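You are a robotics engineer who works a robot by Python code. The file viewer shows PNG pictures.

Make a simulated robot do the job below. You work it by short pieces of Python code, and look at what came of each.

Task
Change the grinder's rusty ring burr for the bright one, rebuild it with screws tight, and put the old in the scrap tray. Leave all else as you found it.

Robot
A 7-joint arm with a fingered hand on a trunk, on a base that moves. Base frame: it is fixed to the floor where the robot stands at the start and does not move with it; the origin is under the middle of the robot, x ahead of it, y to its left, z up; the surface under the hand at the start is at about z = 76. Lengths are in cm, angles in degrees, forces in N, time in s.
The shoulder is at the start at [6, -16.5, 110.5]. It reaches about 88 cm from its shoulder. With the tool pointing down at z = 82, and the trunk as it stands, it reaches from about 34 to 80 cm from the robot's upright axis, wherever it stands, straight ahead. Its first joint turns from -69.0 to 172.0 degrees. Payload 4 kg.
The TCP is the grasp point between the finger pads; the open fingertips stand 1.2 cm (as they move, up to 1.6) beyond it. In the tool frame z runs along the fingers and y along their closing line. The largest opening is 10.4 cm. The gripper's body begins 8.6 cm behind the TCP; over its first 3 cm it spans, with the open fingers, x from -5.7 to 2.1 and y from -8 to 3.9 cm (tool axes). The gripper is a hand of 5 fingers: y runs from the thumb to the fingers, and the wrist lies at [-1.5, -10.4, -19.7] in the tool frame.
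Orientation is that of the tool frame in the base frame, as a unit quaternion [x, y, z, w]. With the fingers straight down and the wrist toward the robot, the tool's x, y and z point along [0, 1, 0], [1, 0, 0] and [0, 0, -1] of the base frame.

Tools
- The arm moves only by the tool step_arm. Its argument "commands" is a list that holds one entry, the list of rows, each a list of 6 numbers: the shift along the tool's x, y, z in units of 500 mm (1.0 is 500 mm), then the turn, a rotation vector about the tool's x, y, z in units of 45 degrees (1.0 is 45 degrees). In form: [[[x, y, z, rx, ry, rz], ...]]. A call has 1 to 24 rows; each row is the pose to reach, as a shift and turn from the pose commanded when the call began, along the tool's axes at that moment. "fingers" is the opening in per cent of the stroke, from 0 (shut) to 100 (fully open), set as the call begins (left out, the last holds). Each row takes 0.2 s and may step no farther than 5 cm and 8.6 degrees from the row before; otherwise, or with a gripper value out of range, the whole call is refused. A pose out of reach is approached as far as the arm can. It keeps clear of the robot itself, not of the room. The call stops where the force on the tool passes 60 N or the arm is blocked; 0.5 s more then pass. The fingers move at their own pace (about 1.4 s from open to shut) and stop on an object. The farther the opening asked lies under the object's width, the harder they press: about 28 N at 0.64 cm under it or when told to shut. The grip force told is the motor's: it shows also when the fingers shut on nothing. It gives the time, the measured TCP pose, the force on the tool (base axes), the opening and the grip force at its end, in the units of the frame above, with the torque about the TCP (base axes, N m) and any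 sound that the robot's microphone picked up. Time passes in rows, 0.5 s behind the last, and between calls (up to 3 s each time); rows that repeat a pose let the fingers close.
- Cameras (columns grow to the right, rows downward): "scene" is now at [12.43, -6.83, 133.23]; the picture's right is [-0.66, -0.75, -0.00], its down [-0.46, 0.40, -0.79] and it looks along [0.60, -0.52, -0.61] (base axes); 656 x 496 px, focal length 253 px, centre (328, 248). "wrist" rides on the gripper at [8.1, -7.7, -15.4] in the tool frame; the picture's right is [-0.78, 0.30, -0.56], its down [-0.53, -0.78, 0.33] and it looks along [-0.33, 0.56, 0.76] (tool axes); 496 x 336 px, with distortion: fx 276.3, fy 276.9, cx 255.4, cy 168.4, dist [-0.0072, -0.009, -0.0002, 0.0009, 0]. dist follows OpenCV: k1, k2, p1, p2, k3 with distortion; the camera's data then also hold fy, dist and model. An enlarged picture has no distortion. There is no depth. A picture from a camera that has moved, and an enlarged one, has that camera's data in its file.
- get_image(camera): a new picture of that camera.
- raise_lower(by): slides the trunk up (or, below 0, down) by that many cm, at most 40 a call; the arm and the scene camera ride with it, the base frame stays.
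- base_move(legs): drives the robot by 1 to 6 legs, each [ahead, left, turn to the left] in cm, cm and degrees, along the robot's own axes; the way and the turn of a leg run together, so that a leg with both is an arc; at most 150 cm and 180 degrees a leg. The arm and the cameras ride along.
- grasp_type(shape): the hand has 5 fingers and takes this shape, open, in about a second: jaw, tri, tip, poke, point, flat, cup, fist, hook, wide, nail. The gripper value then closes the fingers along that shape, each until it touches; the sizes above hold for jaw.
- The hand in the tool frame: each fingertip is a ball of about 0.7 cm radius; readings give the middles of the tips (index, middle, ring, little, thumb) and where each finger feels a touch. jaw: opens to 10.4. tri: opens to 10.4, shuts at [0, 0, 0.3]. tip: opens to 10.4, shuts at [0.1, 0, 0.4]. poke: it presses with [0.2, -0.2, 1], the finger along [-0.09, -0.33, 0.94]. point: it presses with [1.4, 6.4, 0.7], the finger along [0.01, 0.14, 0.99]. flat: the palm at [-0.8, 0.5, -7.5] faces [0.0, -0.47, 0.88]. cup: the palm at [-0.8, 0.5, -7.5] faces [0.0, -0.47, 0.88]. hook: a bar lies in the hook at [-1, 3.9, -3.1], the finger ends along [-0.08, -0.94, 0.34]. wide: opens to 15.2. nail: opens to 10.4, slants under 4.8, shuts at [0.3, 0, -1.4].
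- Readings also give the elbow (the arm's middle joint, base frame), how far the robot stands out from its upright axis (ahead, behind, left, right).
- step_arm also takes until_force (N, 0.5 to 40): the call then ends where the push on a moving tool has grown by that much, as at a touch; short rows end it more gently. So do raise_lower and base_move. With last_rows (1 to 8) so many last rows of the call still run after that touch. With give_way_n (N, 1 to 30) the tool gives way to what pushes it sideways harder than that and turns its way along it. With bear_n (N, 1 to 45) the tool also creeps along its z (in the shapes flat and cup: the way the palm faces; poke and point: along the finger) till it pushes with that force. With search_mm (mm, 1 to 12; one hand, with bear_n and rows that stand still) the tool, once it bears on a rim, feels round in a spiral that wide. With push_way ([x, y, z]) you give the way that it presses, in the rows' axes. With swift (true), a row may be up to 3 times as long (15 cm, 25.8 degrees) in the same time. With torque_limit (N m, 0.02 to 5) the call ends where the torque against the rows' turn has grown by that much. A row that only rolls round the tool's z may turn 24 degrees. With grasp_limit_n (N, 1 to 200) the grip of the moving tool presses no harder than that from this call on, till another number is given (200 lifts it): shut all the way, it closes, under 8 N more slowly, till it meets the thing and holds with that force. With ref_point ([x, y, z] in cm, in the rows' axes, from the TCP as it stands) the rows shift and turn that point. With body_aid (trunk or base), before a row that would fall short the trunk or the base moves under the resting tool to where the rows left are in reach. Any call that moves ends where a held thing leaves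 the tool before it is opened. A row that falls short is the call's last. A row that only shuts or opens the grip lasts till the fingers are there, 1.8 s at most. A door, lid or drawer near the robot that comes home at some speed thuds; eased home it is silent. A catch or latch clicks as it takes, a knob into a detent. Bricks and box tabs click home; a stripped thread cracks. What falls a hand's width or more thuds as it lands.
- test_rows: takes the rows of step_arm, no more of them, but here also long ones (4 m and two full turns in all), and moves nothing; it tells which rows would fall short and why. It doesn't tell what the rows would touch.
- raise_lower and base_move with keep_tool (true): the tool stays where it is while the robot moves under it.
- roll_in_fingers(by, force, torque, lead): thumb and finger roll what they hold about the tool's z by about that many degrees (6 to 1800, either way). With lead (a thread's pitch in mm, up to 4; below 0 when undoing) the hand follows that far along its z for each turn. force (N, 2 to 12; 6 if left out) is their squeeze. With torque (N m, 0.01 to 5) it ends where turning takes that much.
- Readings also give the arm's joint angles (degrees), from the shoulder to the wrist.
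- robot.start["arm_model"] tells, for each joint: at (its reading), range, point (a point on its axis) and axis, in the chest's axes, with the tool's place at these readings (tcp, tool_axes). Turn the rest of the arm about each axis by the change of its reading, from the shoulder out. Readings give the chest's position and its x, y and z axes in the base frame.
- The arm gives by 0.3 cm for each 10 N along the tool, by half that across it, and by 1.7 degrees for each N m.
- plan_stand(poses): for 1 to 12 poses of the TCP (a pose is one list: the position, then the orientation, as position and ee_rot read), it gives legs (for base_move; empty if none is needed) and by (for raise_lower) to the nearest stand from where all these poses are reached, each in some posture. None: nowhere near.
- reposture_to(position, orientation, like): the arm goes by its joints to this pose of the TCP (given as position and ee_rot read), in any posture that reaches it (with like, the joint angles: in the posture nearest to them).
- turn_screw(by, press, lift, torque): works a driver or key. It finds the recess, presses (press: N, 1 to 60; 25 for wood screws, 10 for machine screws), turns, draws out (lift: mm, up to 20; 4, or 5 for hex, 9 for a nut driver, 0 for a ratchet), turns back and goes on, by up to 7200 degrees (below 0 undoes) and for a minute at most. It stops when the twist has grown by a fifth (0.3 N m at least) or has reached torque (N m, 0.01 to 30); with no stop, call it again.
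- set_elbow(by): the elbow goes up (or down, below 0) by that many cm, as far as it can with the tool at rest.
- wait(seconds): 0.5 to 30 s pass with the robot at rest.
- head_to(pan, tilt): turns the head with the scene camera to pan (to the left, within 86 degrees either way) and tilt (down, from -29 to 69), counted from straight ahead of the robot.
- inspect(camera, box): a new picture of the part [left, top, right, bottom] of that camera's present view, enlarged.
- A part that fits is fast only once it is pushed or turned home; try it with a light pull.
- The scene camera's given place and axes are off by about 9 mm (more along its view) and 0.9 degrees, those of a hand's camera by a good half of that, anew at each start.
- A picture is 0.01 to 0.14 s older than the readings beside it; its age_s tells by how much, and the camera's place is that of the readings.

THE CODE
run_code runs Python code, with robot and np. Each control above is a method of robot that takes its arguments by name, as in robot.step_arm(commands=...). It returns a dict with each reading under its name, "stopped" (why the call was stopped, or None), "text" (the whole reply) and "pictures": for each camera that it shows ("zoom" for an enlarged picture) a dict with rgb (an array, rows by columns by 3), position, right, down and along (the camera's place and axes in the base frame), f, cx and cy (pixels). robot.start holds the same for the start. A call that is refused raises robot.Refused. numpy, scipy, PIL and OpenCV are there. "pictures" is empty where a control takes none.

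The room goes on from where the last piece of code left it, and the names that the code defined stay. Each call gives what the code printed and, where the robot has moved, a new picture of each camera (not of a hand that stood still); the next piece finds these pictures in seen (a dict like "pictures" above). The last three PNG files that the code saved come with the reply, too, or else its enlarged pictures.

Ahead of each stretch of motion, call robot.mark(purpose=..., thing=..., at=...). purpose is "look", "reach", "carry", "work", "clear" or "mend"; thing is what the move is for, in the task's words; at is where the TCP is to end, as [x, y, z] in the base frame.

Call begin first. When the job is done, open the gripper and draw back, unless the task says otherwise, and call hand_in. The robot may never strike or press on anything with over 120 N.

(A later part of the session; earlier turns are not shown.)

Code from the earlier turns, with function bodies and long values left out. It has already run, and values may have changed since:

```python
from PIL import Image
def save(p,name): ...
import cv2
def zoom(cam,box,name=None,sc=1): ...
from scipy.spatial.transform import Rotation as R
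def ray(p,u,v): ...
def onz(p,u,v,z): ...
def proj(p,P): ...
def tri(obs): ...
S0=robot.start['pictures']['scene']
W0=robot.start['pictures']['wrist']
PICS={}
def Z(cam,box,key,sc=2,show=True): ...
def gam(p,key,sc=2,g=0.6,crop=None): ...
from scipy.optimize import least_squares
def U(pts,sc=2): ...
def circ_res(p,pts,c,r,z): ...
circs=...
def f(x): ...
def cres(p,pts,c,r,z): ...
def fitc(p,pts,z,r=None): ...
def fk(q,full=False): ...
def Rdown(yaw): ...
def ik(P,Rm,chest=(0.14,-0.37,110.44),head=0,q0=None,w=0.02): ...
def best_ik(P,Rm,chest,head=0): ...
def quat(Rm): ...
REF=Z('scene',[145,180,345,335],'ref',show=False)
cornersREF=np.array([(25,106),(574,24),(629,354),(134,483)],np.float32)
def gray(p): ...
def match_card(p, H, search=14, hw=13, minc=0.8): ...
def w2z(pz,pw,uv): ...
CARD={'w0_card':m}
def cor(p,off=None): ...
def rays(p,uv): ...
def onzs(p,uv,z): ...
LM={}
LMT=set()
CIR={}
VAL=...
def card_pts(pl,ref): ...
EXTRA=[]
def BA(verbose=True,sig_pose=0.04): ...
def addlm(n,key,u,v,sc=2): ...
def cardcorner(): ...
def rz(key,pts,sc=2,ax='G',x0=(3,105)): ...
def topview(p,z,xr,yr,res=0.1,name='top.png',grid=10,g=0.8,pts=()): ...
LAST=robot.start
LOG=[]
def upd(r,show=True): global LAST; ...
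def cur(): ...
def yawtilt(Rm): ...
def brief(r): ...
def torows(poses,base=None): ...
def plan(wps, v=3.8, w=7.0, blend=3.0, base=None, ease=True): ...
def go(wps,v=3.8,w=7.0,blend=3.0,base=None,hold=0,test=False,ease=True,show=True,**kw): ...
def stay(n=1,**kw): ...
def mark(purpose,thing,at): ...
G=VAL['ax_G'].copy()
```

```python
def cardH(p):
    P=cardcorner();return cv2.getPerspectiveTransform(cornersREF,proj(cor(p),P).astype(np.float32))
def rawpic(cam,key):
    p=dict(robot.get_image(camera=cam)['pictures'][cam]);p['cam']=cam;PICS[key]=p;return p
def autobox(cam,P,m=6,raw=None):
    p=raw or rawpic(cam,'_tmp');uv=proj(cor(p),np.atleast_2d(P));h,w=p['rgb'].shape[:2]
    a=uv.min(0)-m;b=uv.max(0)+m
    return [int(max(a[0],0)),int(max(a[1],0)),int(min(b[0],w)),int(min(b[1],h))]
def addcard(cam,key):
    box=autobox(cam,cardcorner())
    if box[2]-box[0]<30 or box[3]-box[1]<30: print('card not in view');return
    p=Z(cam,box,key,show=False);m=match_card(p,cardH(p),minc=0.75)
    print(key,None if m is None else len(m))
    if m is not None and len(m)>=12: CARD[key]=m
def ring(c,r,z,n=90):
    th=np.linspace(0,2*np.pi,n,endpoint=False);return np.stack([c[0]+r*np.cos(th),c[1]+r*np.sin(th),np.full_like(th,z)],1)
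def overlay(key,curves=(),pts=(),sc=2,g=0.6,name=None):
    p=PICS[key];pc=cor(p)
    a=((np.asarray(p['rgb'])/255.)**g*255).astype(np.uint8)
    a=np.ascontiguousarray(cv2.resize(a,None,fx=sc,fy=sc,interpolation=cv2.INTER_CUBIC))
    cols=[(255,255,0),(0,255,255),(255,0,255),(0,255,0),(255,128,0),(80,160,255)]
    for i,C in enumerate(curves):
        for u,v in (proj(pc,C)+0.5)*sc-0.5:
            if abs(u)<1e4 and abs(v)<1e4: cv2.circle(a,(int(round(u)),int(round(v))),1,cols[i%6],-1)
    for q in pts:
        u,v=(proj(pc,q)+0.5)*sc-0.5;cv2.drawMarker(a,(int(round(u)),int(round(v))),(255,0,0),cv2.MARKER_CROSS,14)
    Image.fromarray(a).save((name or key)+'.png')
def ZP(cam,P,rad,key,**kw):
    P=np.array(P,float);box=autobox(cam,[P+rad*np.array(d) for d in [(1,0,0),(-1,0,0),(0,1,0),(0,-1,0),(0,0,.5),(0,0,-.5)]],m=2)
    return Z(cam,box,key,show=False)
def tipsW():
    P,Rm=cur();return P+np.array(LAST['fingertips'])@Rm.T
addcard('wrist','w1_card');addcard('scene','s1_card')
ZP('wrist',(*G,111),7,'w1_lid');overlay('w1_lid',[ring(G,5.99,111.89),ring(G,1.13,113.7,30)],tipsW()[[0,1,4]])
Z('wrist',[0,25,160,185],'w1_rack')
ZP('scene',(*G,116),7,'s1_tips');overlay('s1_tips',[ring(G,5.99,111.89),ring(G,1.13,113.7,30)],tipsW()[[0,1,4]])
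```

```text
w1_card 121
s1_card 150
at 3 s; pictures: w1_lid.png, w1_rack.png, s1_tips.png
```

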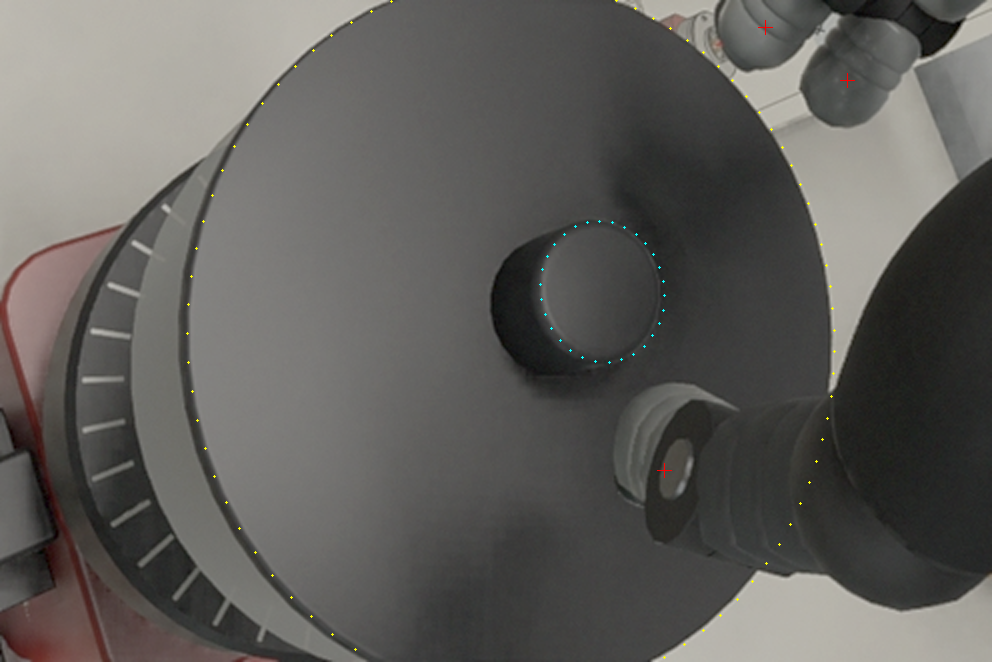

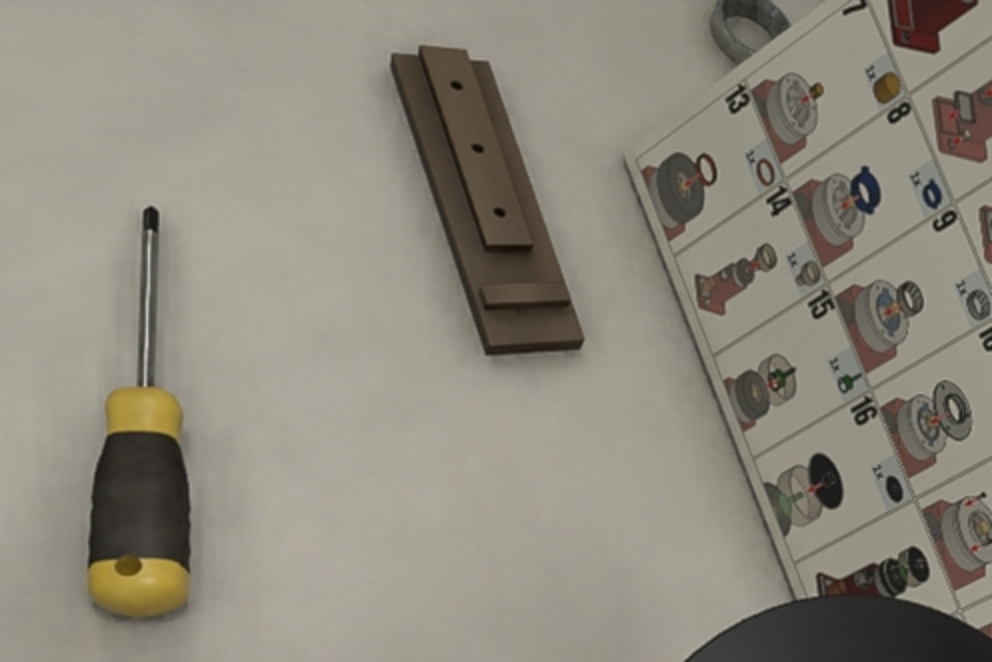

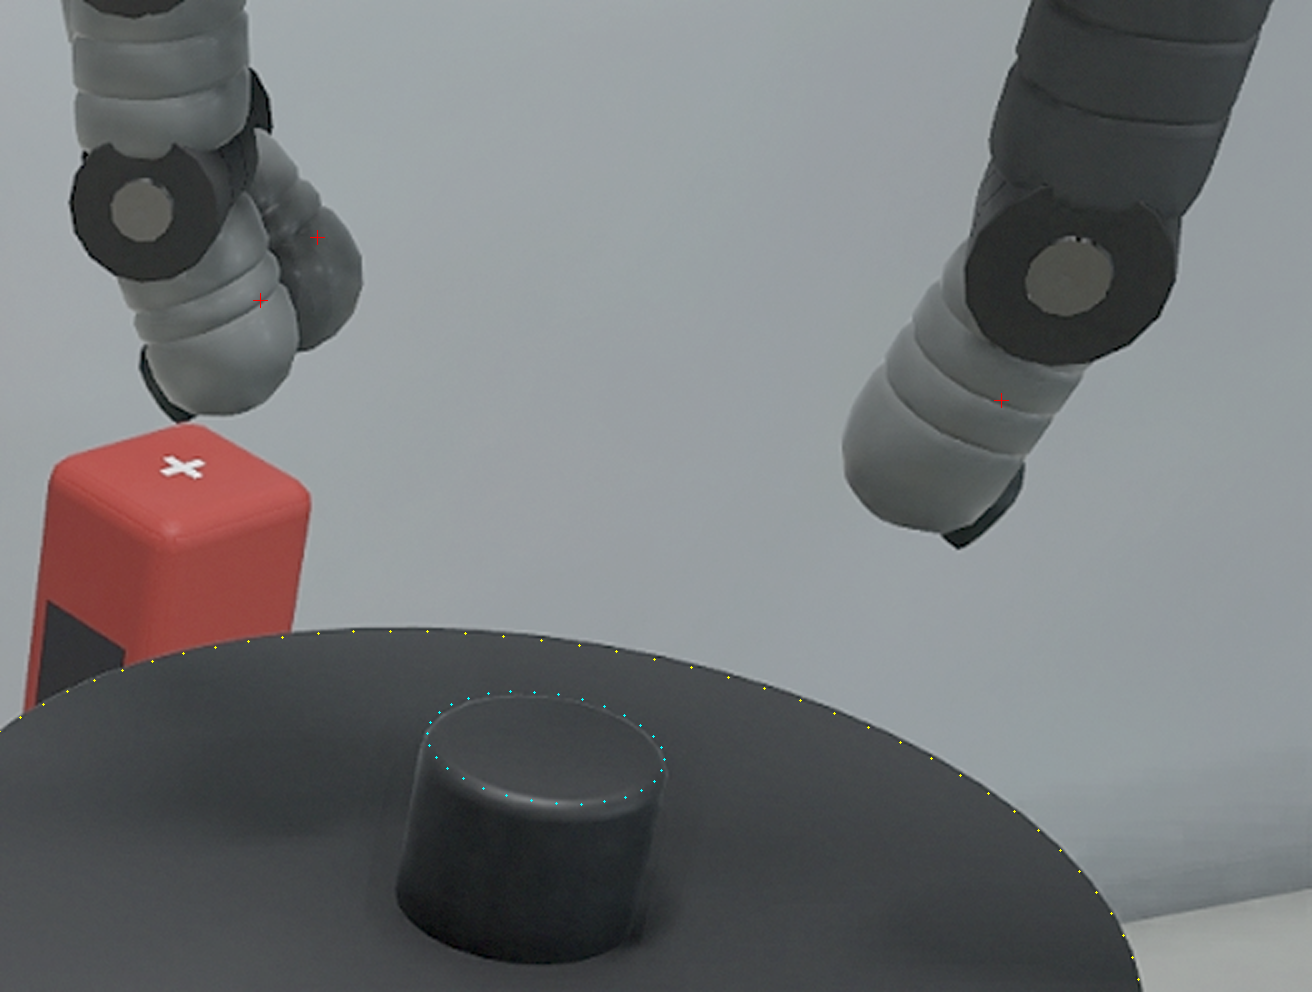

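```python
KN=[]
def addkn(key,P,u,v,sig=0.12,sc=2): KN.append((key,np.array(P),U([(u,v)],sc)[0],sig))
def knres(cp,V):
    o=[]
    for i,(k,P,uv,sig) in enumerate(KN):
        p=cp(k);d=np.linalg.norm(P-p['position']);o.append(('kn%d'%i,(proj(p,P)-uv)/p['f']*d/sig))
    return o
EXTRA.append(knres)
T=tipsW()
addkn('s1_tips',T[0],222,340,0.15);addkn('s1_tips',T[4],925,448,0.2);addkn('s1_tips',T[1],292,278,0.15)
addkn('w1_lid',T[1],846,82,0.15);addkn('w1_lid',T[0],762,25,0.15)
for n,a in [('h1',(456,85)),('h2',(477,148)),('h3',(499,212)),('rackFR',(487,354))]: addlm(n,'w1_rack',*a)
CIR['lidtop'][1].append(('w1_lid',U([(385,3),(290,72),(225,165),(190,300),(198,420),(250,545),(330,633),(700,630),(740,590),(832,360),(820,245),(770,130),(700,52)])))
CIR['lidtop'][1].append(('s1_tips',U([(10,724),(150,660),(390,627),(650,657),(900,740),(1060,850),(1135,950)])))
CIR['knobbot']=('G',[('s0_lid',U(circs['knobbot'][0][1])),('s1_tips',U([(398,895),(440,940),(540,965),(610,948)])),('w1_lid',U([(510,256),(491,305),(503,348),(535,373)]))]);VAL['c_knobbot']=np.array([1.14,111.9])
CIR['colbot'][1].append(('w1_lid',U([(180,178),(100,265),(55,365),(45,450),(70,535),(140,615)])))
BA()
overlay('s1_tips',[ring(VAL['ax_G'],*VAL['c_lidtop'])],T[[0,1,4]])
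```

```text
scene [ 0.14  0.16  0.25 -1.25 -0.54 -0.62] +- [0.16 0.18 0.33 0.24 0.15 0.16]
wrist [ 0.18  0.04 -1.2   0.12 -0.01 -0.22] +- [0.1  0.1  0.23 0.1  0.15 0.16]
card [-0.39 -0.62 17.96] +- [0.01 0.01 0.69]
zt [76.02] +- [0.31]
ax_G [ 30.9  -37.07] +- [0.12 0.11]
c_lidtop [  6.04 112.32] +- [0.03 0.1 ]
c_coltop [  6.05 101.72] +- [0.04 0.13]
c_colbot [ 6.04 98.92] +- [0.05 0.15]
c_knobbot [  1.18 112.36] +- [0.05 0.11]
l_h1 [57.01  2.88 77.9 ] +- [0.2  0.34 0.29]
l_h2 [55.46 -0.82 77.93] +- [0.19 0.32 0.29]
l_h3 [53.91 -4.5  77.93] +- [0.18 0.3  0.29]
l_rackFR [ 48.8  -10.42  76.02] +- [0.17 0.27 0.3 ]
{'ps': 1.2, 'pw': 1.3, 'zt': 0.0, 'card_w0_card': 0.1, 'card_w1_card': 0.1, 'card_s1_card': 0.0, 'l_h1_s0_rack': 0.2, 'l_h1_w0_rack': 0.2, 'l_h1_w1_rack': 0.5, 'l_h2_s0_rack': 0.2, 'l_h2_w0_rack': 0.0, 'l_h2_w1_rack': 0.2, 'l_h3_s0_rack': 0.1, 'l_h3_w0_rack': 0.2, 'l_h3_w1_rack': 0.3, 'l_rackFR_s0_rack': 0.5, 'l_rackFR_w0_rack': 0.4, 'l_rackFR_w1_rack': 0.9, 't_rackFR': 0.0, 'c_lidtop_s0_lid': 0.8, 'c_lidtop_w0_lid': 0.5, 'c_lidtop_w1_lid': 0.2, 'c_lidtop_s1_tips': 0.4, 'c_coltop_s0_col': 0.2, 'c_coltop_w0_lid': 0.3, 'c_colbot_s0_col': 0.4, 'c_colbot_w0_lid': 0.4, 'c_colbot_w1_lid': 1.1, 'c_knobbot_s0_lid': 0.2, 'c_knobbot_s1_tips': 0.3, 'c_knobbot_w1_lid': 0.2, 'kn0': 0.5, 'kn1': 1.0, 'kn2': 0.2, 'kn3': 0.5, 'kn4': 0.3}
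at 3 s; pictures: s1_tips.png
```

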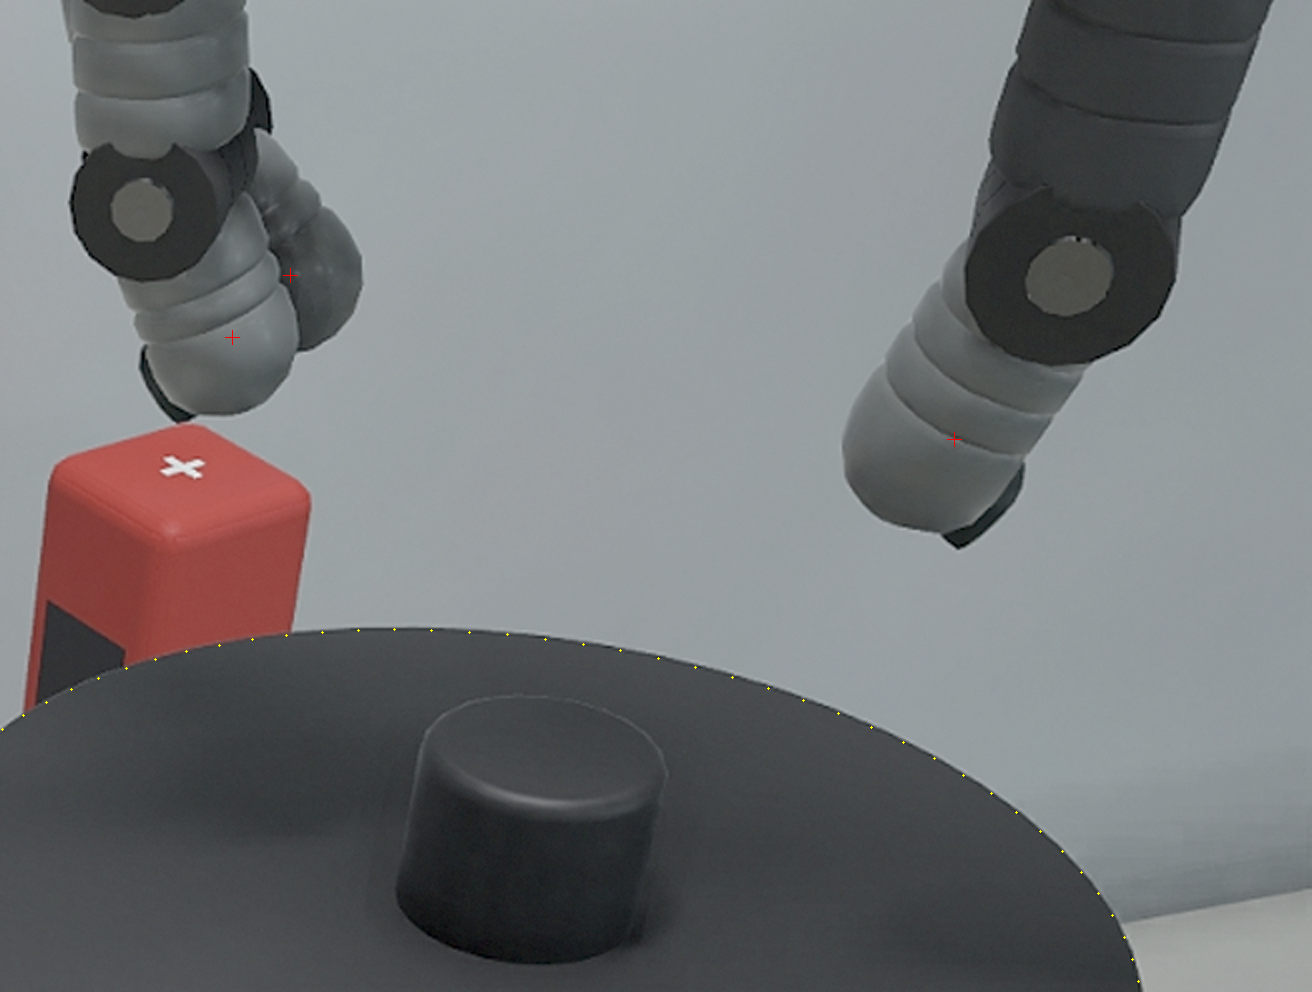

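```python
G=VAL['ax_G'].copy()
def tcp_for(c,yaw,off=(0,0)):
    Rm=Rdown(yaw);return np.array([c[0],c[1],c[2]])-Rm@np.array([off[0],off[1],0])
Pl=tcp_for((*G,113.7),20,(0,0.14))
go([(Pl,20)],v=2.5)
stay(1,fingers=0,grasp_limit_n=12)
REC={'lid_src':dict(LAST)}
mark('carry','hopper lid',(18,-62,77.8))
P,Rm=cur()
go([(P+[0,0,2.5],Rm)],v=1.2,hold=1)
ZP('scene',(*G,112),8,'z');gam(PICS['z'],'z')
```

```text
t 4.7 P [30.88, -37.03, 113.72] yaw/tilt (np.float64(20.36), array([-0.06,  0.32])) F [1.0, 0.2, 0.0] T [0.01, -0.02, 0.0] w 4.86 ff 0.1 stop None
   tips [[0.76, 3.21, 0.44], [-0.83, 3.22, 0.4], [-2.5, -0.64, -5.5], [-3.68, -0.84, -6.28], [0.0, -3.29, 0.31]] q [17.8, 78.0, 45.5, 117.8, 104.6, -114.6, 11.1] elb [9.09, -50.14, 105.44] chest [0.12, -0.39, 110.24]
    {"joints allow a turn about the tool's z of": [30.0, -150.0]}
t 6.5 P [30.83, -37.03, 113.75] yaw/tilt (np.float64(20.36), array([-0.06,  0.32])) F [-0.4, -0.3, 0.1] T [0.04, -0.02, 0.05] w 1.49 ff 8.4 stop None
   tips [[0.83, 1.75, 0.33], [-0.82, 1.56, 0.38], [-2.53, -0.68, -5.75], [-3.65, -0.76, -6.23], [0.0, -1.59, 0.31]] q [17.8, 78.0, 45.6, 117.8, 104.7, -114.6, 11.1] elb [9.09, -50.14, 105.44] chest [0.11, -0.39, 110.24]
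    {'mean force': [-0.05, -0.02, 0.18], 'touch': [[0.73, 1.17, 0.33], [-0.66, 1.15, 0.43], None, None, [0.01, -1.0, 0.3]], "joints allow a turn about the tool's z of": [30.0, -150.0]}
t 7.8 P [30.94, -37.06, 116.15] yaw/tilt (np.float64(20.36), array([-0.06,  0.32])) F [-0.1, 0.0, -0.3] T [-0.01, -0.03, -0.05] w 1.59 ff 12.2 stop None
   tips [[0.92, 1.59, 0.41], [-0.82, 1.56, 0.38], [-2.45, -0.52, -6.47], [-3.74, -0.57, -7.0], [-0.03, -1.56, 0.26]] q [18.7, 83.3, 44.1, 114.3, 107.7, -112.5, 10.9] elb [8.02, -50.4, 108.3] chest [0.12, -0.4, 110.24]
    {'touch': [[0.61, 1.19, 0.37], [-0.7, 1.05, 0.38], None, None, [0.01, -1.04, 0.21]], "joints allow a turn about the tool's z of": [30.0, -110.0]}
at 8 s; pictures: scene, wrist, z.png
```

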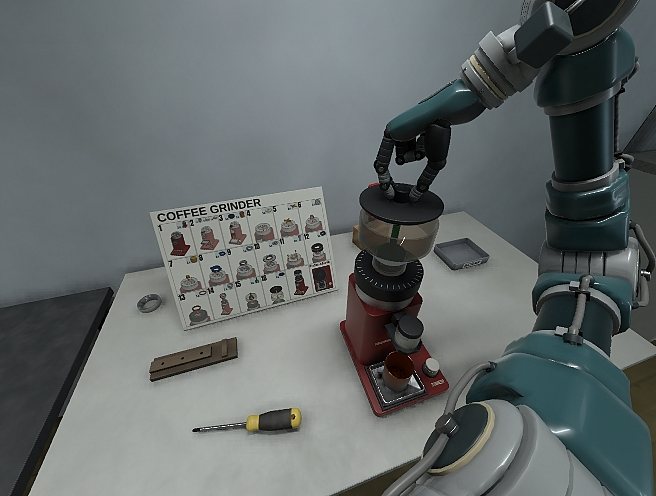

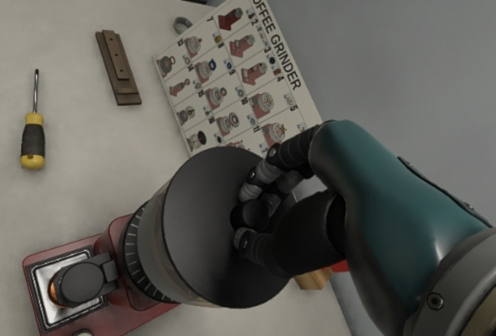

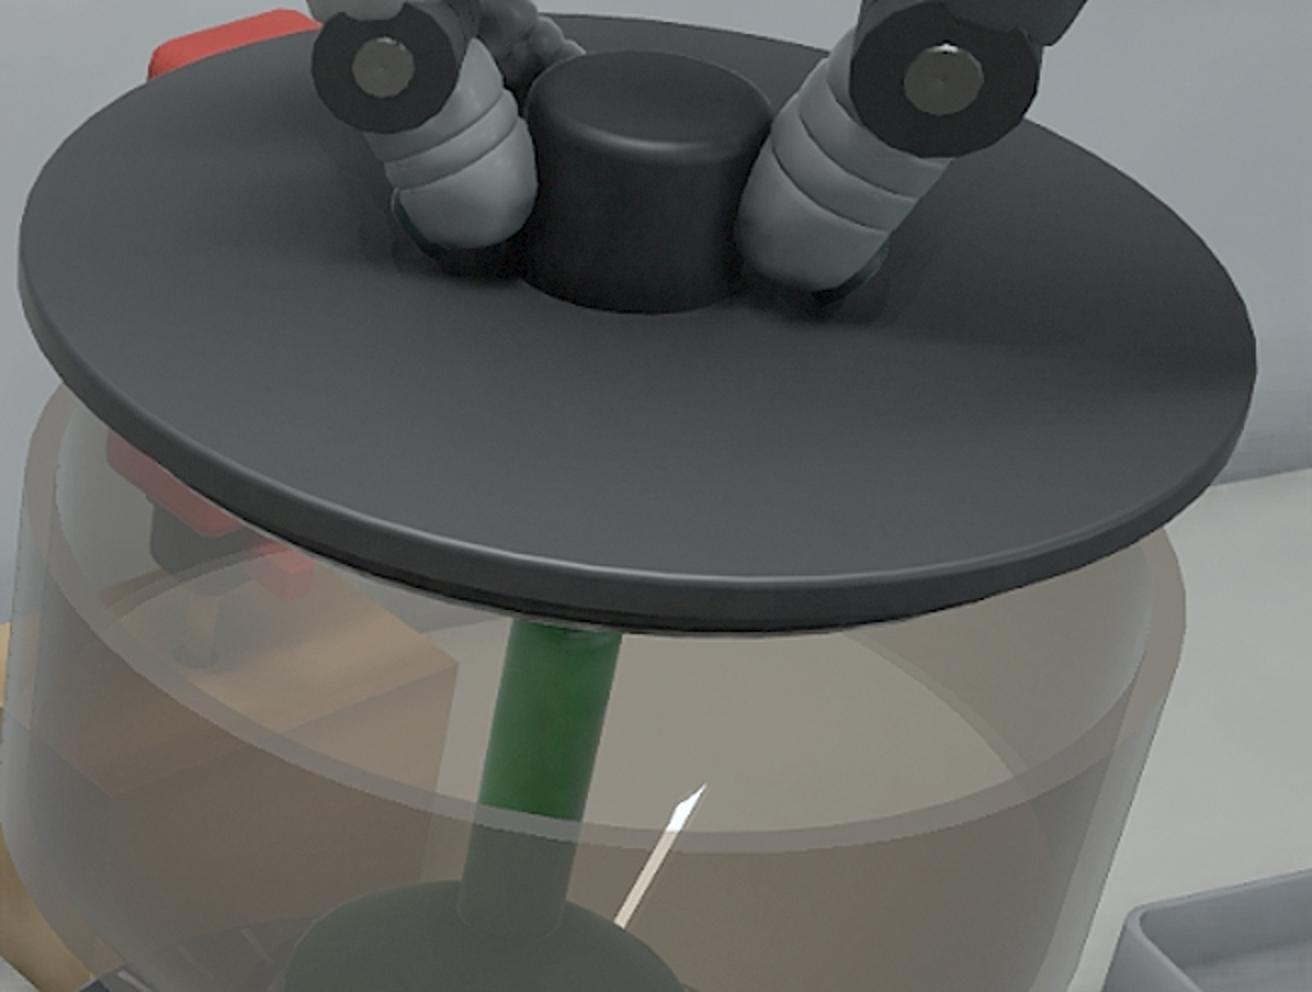

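```python
upd(robot.raise_lower(by=20,keep_tool=True))
addcard('scene','s2_card')
```

```text
t 11.4 P [30.88, -36.97, 116.22] yaw/tilt (np.float64(20.36), array([-0.06,  0.32])) F [0.0, 0.2, -0.2] T [0.01, 0.0, -0.01] w 1.56 ff 12.4 stop None
   tips [[0.86, 1.54, 0.38], [-1.03, 1.54, 0.43], [-2.45, -0.52, -6.47], [-3.72, -0.59, -7.1], [-0.03, -1.56, 0.26]] q [-5.2, 47.5, 56.2, 133.0, 83.4, -113.4, -5.1] elb [5.03, -42.58, 108.53] chest [0.22, -0.43, 130.37]
    {'touch': [[0.56, 1.2, 0.47], [-0.7, 1.13, 0.36], None, None, [0.05, -1.01, 0.23]]}
s2_card 150
at 11 s; pictures: scene, wrist, 050_zoom.png
```

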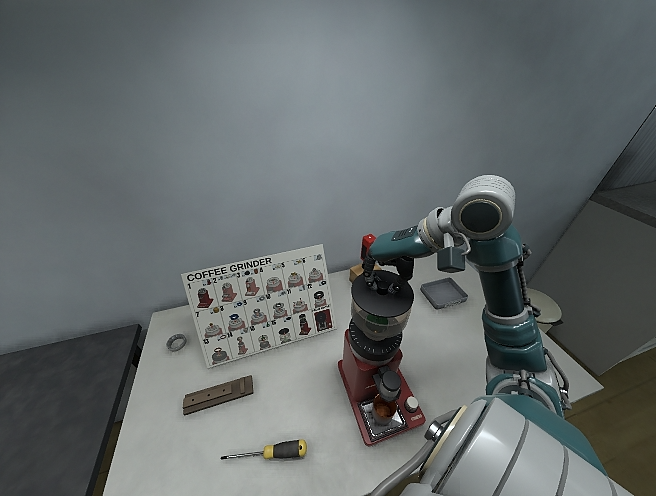

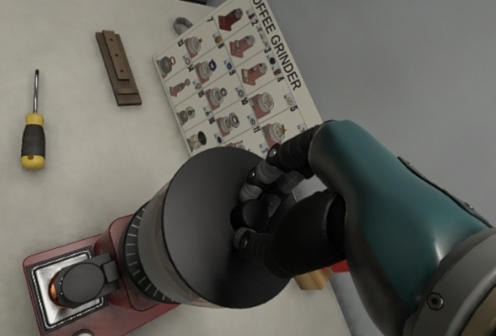

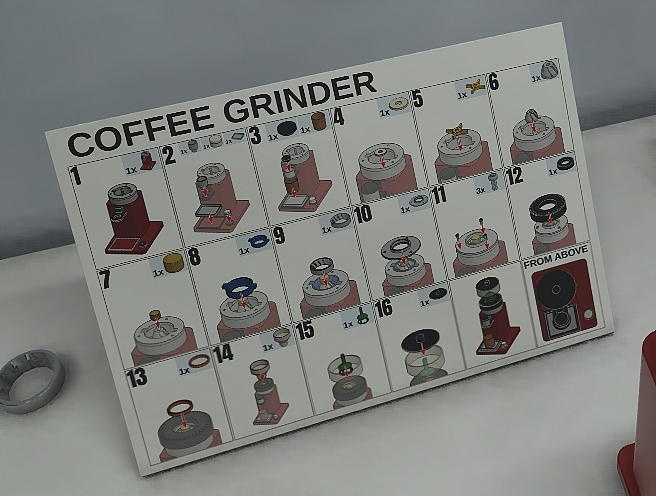

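```python
def dl(d,l): 
    a=np.radians(-22.5);return np.array([d*np.cos(a)-l*np.sin(a),d*np.sin(a)+l*np.cos(a)])
print(dl(31,-47),dl(45,-64),dl(47,-47),dl(62,-47))
Ld=np.array([11.0,-56.0])
wps=[((20,-50,116.5),-10),((*Ld,104),-35),((*Ld,81),-40)]
r=go(wps,test=True,blend=6)
if 'every row is in reach' in r['text']:
    mark('carry','hopper lid',(*Ld,78.4))
    go(wps,blend=6)
```

```text
[ 10.65 -55.29] [ 17.08 -76.35] [ 25.44 -61.41] [ 39.29 -67.15]
17 rows: every row is in reach
fingertips at the last pose, as now bent (base frame): [[12.7, -56.5, 80.6], [11.5, -57.8, 80.6], [9.0, -57.6, 87.5], [8.2, -58.5, 88.1], [9.8, -55.1, 80.7]]
t 15.8 P [10.74, -56.1, 80.93] yaw/tilt (np.float64(-39.95), array([0.06, 0.15])) F [0.2, -1.1, -0.6] T [0.02, 0.0, -0.03] w 1.36 ff 11.8 stop None
   tips [[0.91, 1.53, 0.4], [-0.76, 1.45, 0.43], [-2.51, -0.45, -6.52], [-3.72, -0.59, -7.1], [-0.06, -1.59, 0.35]] q [-29.6, 3.7, 70.8, 101.0, 47.0, -60.4, -30.6] elb [-10.25, -20.57, 100.81] chest [-0.0, -0.5, 130.54]
    {'touch': [[0.7, 1.2, 0.4], [-0.47, 1.08, 0.55], None, None, [0.16, -1.07, 0.24]], "joints allow a turn about the tool's z of": [260.0, -180.0]}
at 16 s; pictures: scene, wrist
```

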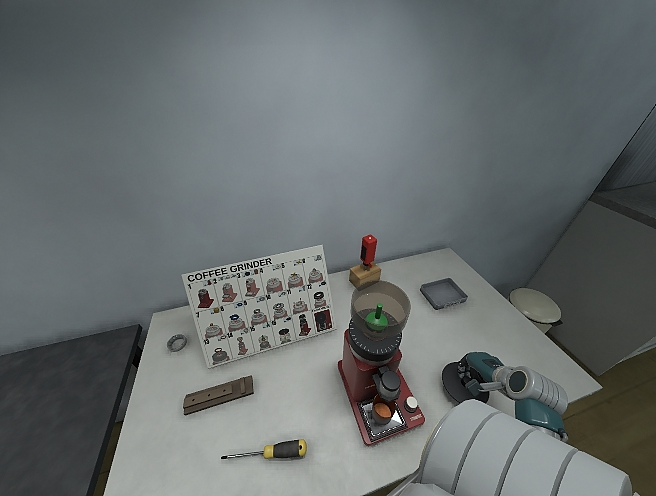

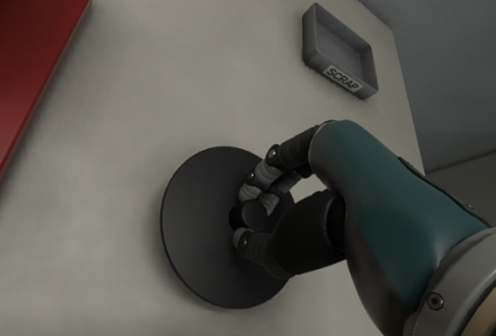

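```python
def down(dist,force=3,step=0.5,**kw):
    P,Rm=cur();n=int(np.ceil(dist/step))
    return upd(robot.step_arm(commands=[torows([(P-[0,0,dist*(i+1)/n],Rm) for i in range(n)])],until_force=force,**kw))
down(3.6,3,0.4)
REC['lid_dst']=dict(LAST)
p=Z('scene',[335,228,405,298],'s3_drv',show=False);gam(p,'s3_drv')
ZP('scene',(*G,108),7.5,'s3_hop');gam(PICS['s3_hop'],'s3_hop')
Z('wrist',[280,0,410,110],'w3_tray')
```

```text
t 18.1 P [10.94, -56.12, 78.39] yaw/tilt (np.float64(-39.84), array([0.21, 0.1 ])) F [1.0, -0.2, 1.4] T [-0.06, -0.01, 0.0] w 1.37 ff 12.1 stop stopped in row 9: the force on the tool changed by as much as was asked; the commanded pose now lies on the row's line, as far along as the tool got
   tips [[0.91, 1.53, 0.4], [-0.76, 1.45, 0.43], [-2.51, -0.45, -6.52], [-3.72, -0.59, -7.1], [-0.06, -1.59, 0.35]] q [-28.6, 3.5, 69.4, 96.6, 47.2, -56.7, -33.2] elb [-9.54, -20.47, 100.37] chest [-0.0, -0.48, 130.53]
    {'touch': [[0.69, 1.12, 0.32], [-0.54, 1.11, 0.72], None, None, [0.13, -1.06, 0.31]], "joints allow a turn about the tool's z of": [250.0, -180.0], 'stopped in row 9': "the force on the tool changed by as much as was asked; the commanded pose now lies on the row's line, as far along as the tool got"}
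at 18 s; pictures: scene, wrist, s3_drv.png, s3_hop.png, w3_tray.png
```

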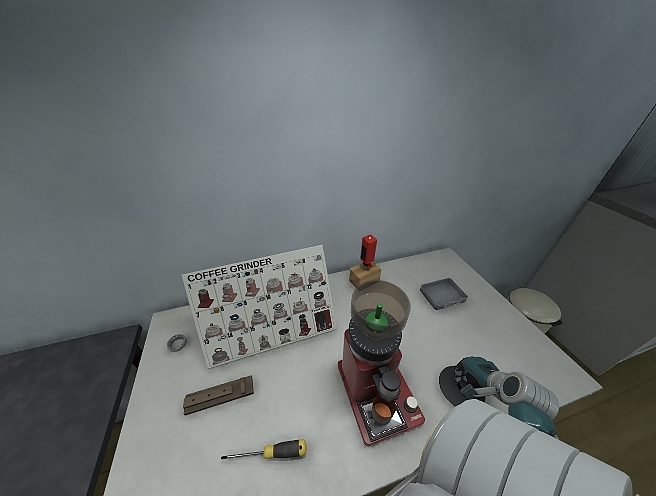

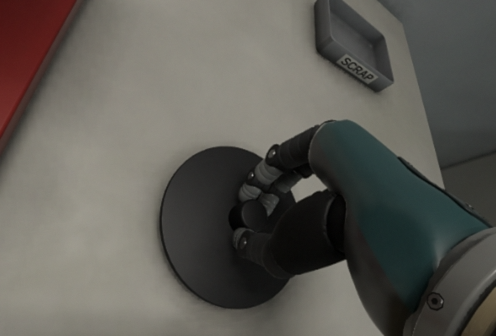

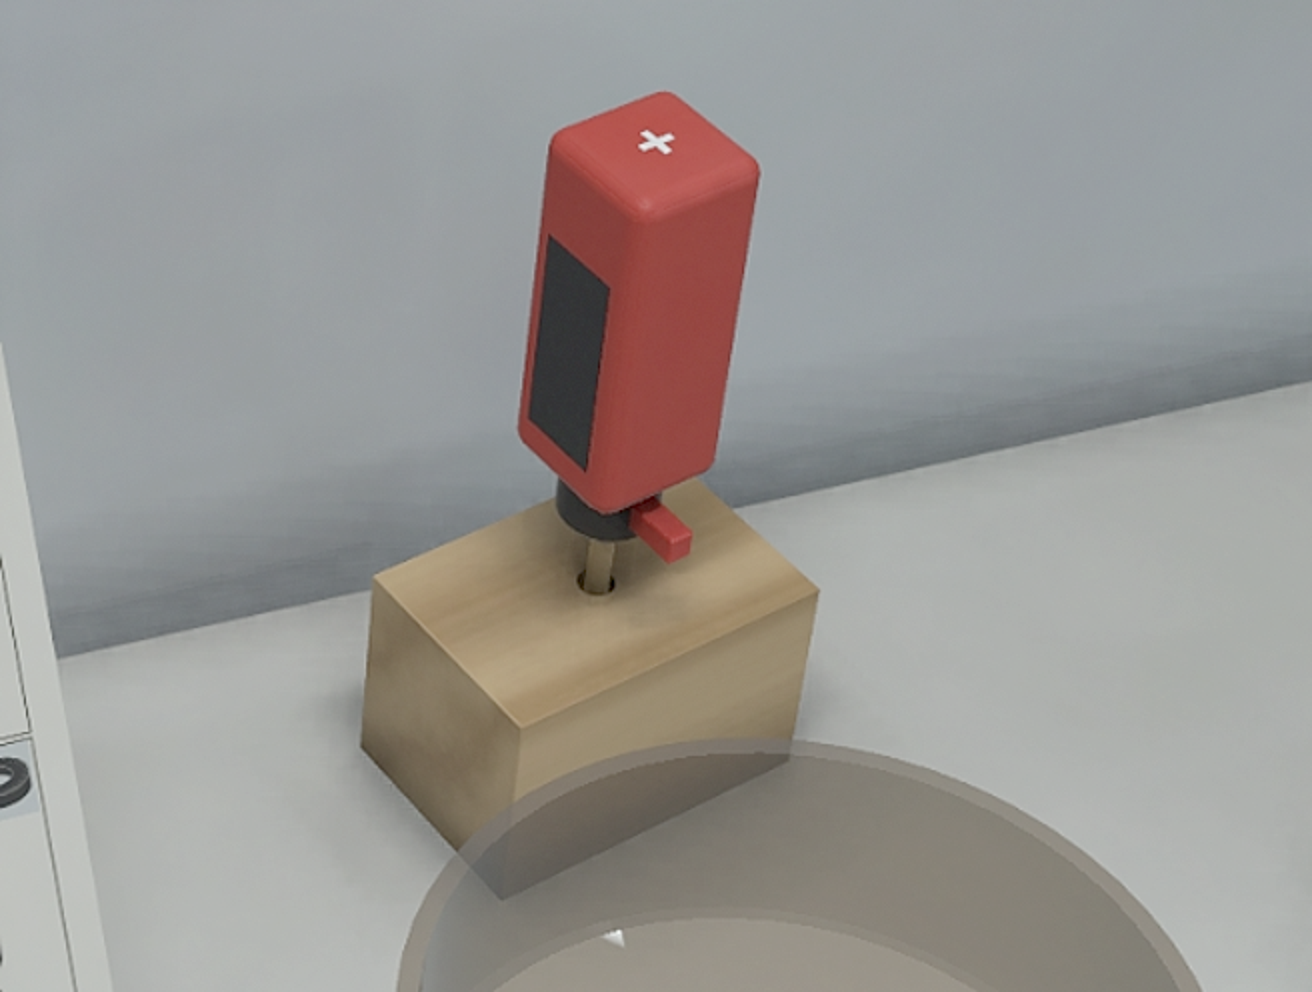

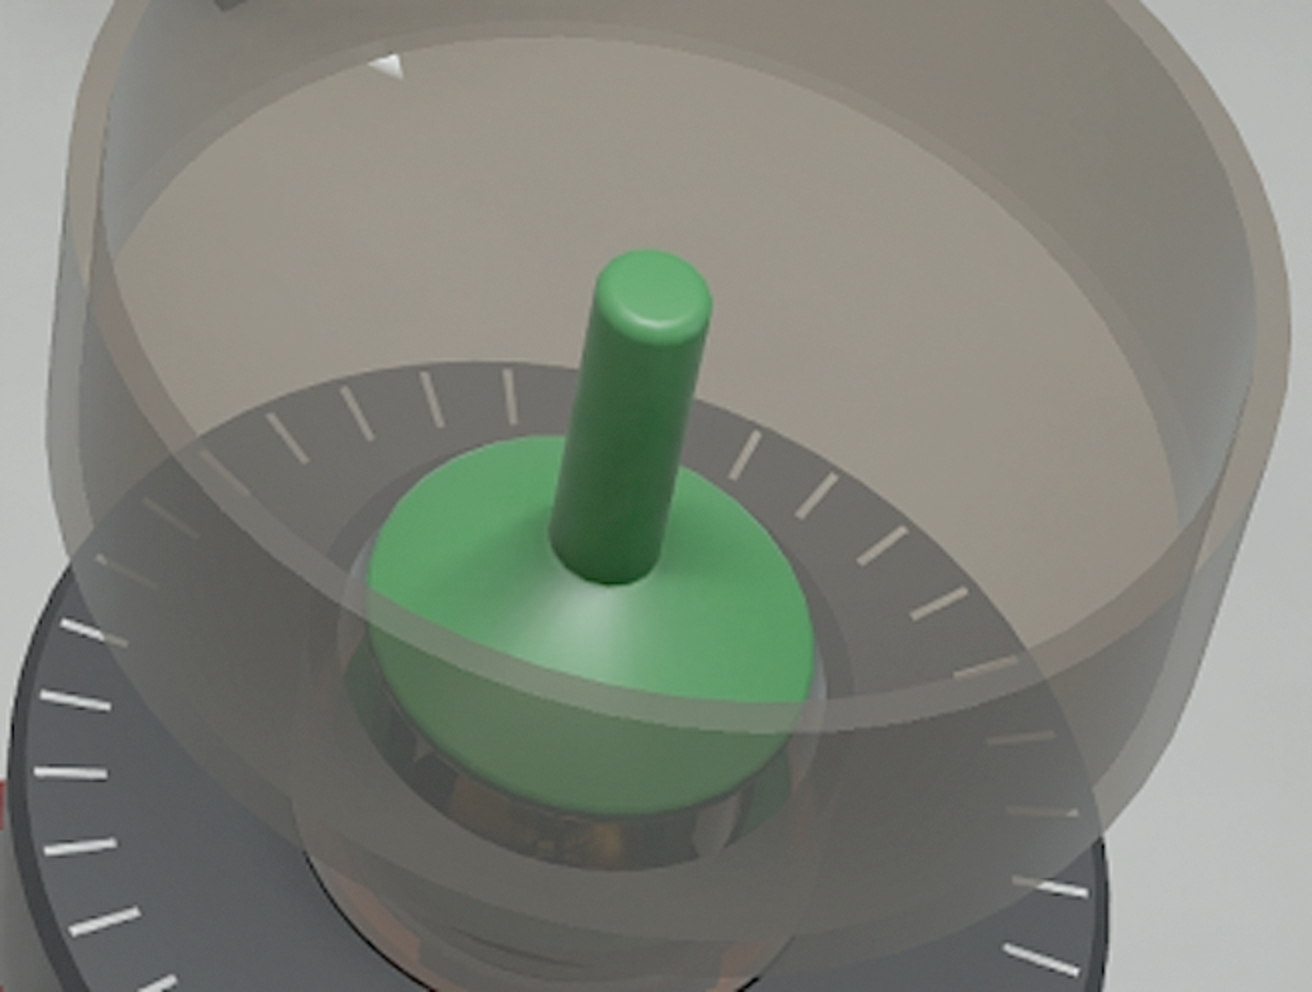

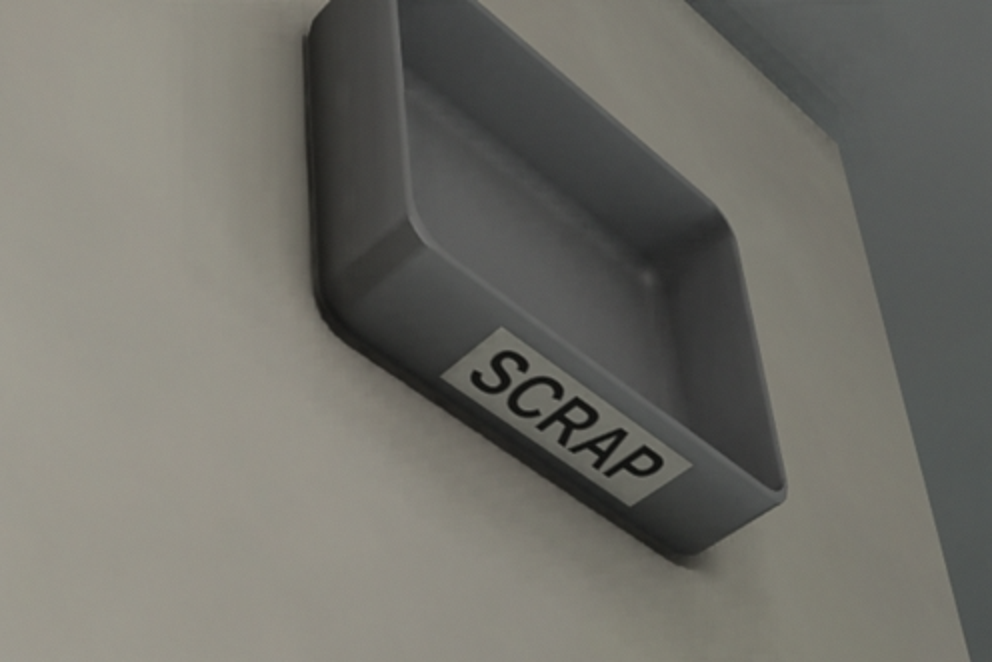

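```python
def release(wps,fingers,pre=1,**kw):
    P,Rm=cur();ps=[(P,Rm)]*pre+plan(wps,**{k:kw.pop(k) for k in ('v','w','blend') if k in kw})
    assert len(ps)<=24,len(ps)
    return upd(robot.step_arm(commands=[torows(ps)],fingers=fingers,**kw))
P,Rm=cur()
mark('reach','hopper',(*G,110))
release([(P+[0,0,8],Rm),((13,-55,108),-25),((20,-48,118),0),((*G,117),20)],60,blend=5)
upd(robot.grasp_type(shape='wide'))
ZP('scene',(*G,115),11,'z');overlay('z',[ring(G,6.0,111.8)],tipsW())
```

```text
t 24.0 P [30.95, -36.92, 117.03] yaw/tilt (np.float64(19.63), array([-0.04, -0.25])) F [-0.7, 0.1, 0.4] T [0.02, 0.01, -0.03] w 6.07 ff 0.0 stop None
   tips [[0.92, 3.77, 0.37], [-0.86, 3.87, 0.32], [-2.53, -0.62, -5.52], [-3.6, -0.92, -6.19], [0.06, -3.94, 0.36]] q [-38.6, 59.0, 72.0, 133.0, 92.1, -90.2, -3.0] elb [-3.21, -46.8, 117.75] chest [0.0, -0.42, 130.66]
    {"joints allow a turn about the tool's z of": [30.0, -120.0]}
t 24.9 P [30.95, -36.93, 117.02] yaw/tilt (np.float64(19.63), array([-0.04, -0.25])) F [0.9, -0.1, -0.6] T [-0.01, 0.01, 0.0] w 15.05 ff 0.0 stop None
   tips [[0.61, 8.22, -1.39], [-1.1, 8.08, -1.1], [-2.85, 7.59, -1.27], [-4.62, 6.91, -2.76], [-0.2, -8.29, -1.37]] q [-38.6, 58.9, 72.0, 133.0, 92.2, -90.2, -3.0] elb [-3.21, -46.8, 117.75] chest [0.0, -0.42, 130.66]
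at 25 s; pictures: scene, wrist, z.png
```

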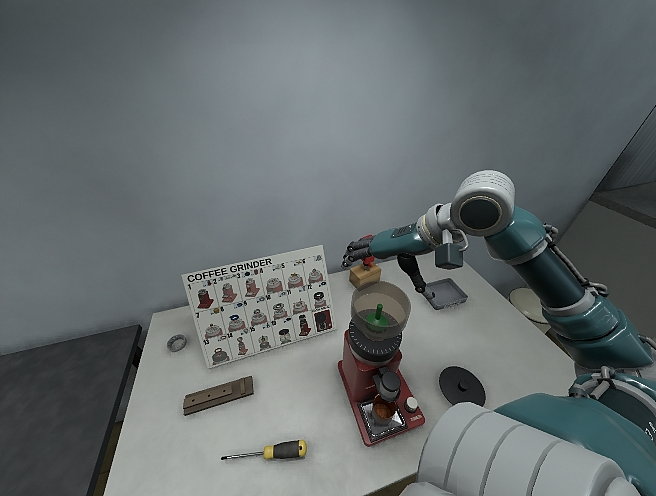

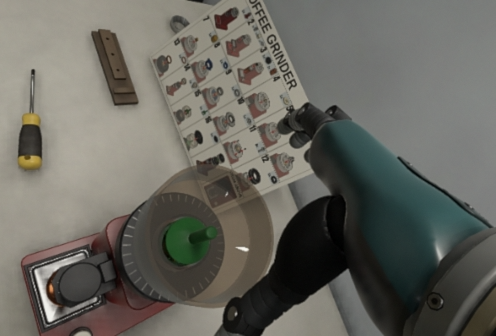

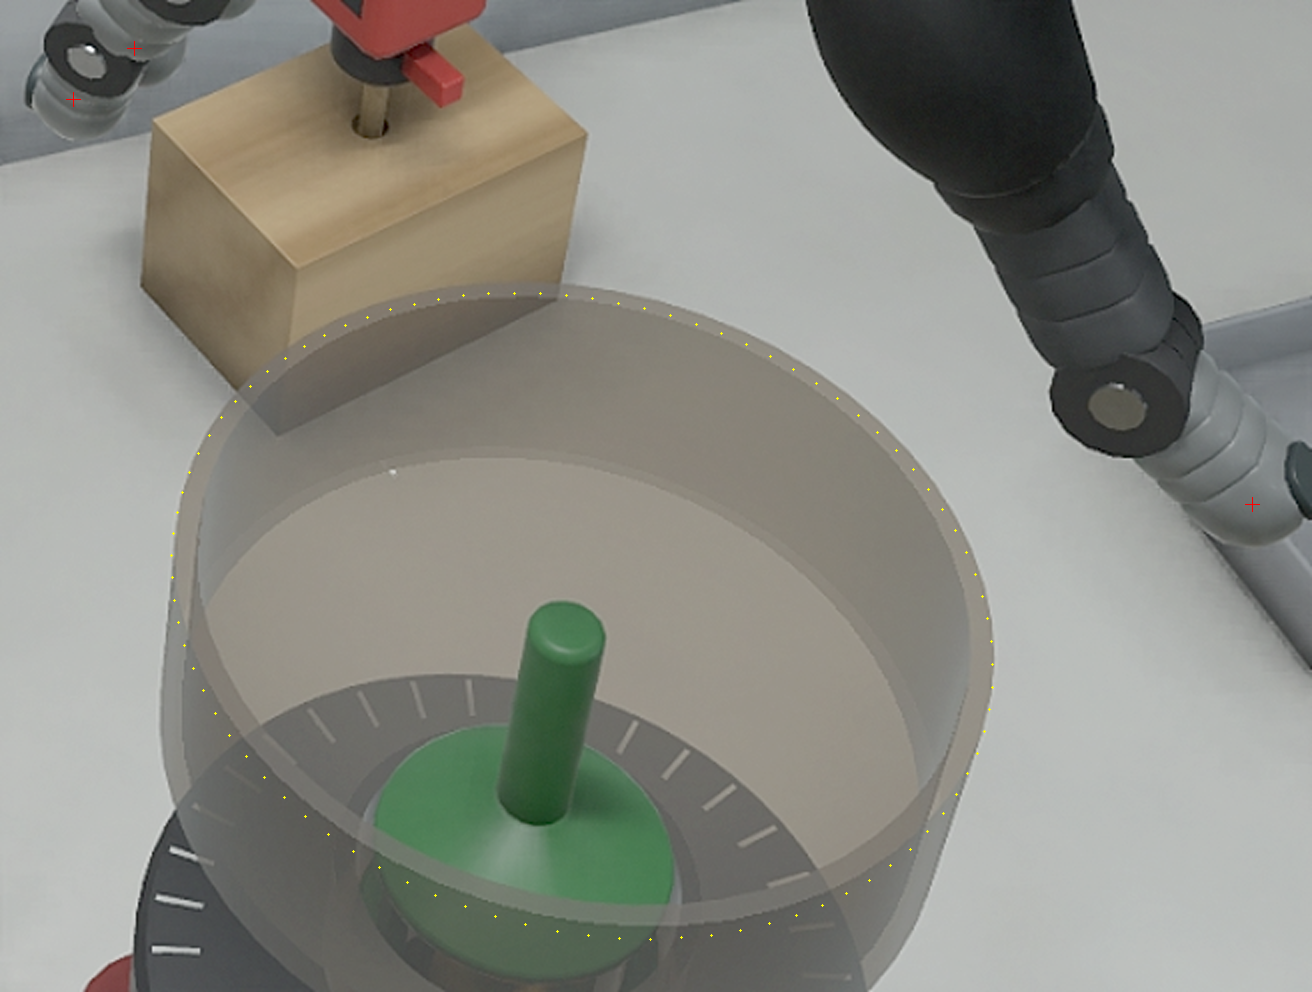

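```python
PICS['s4_hop']=PICS['z']
T=tipsW();addkn('s4_hop',T[0],77,95,0.15);addkn('s4_hop',T[4],1250,490,0.2)
CIR['hoprim']=('G',[('s4_hop',U([(178,500),(225,400),(330,320),(500,282),(700,314),(880,425),(975,560),(994,660),(950,795),(820,893),(650,925),(450,890),(290,785),(200,670)]))]);VAL['c_hoprim']=np.array([6,111.9])
addcard('wrist','w4_card')
ZP('wrist',(*G,108),8,'w4_hop');overlay('w4_hop',[ring(G,6.0,111.9),ring(G,6.04,101.72),ring(G,6.04,98.92)])
ZP('scene',VAL['l_h2'],11,'s4_rack');overlay('s4_rack',pts=[VAL['l_'+n] for n in ['h1','h2','h3','rackFR']])
```

```text
w4_card 137
at 25 s; pictures: w4_hop.png, s4_rack.png
```

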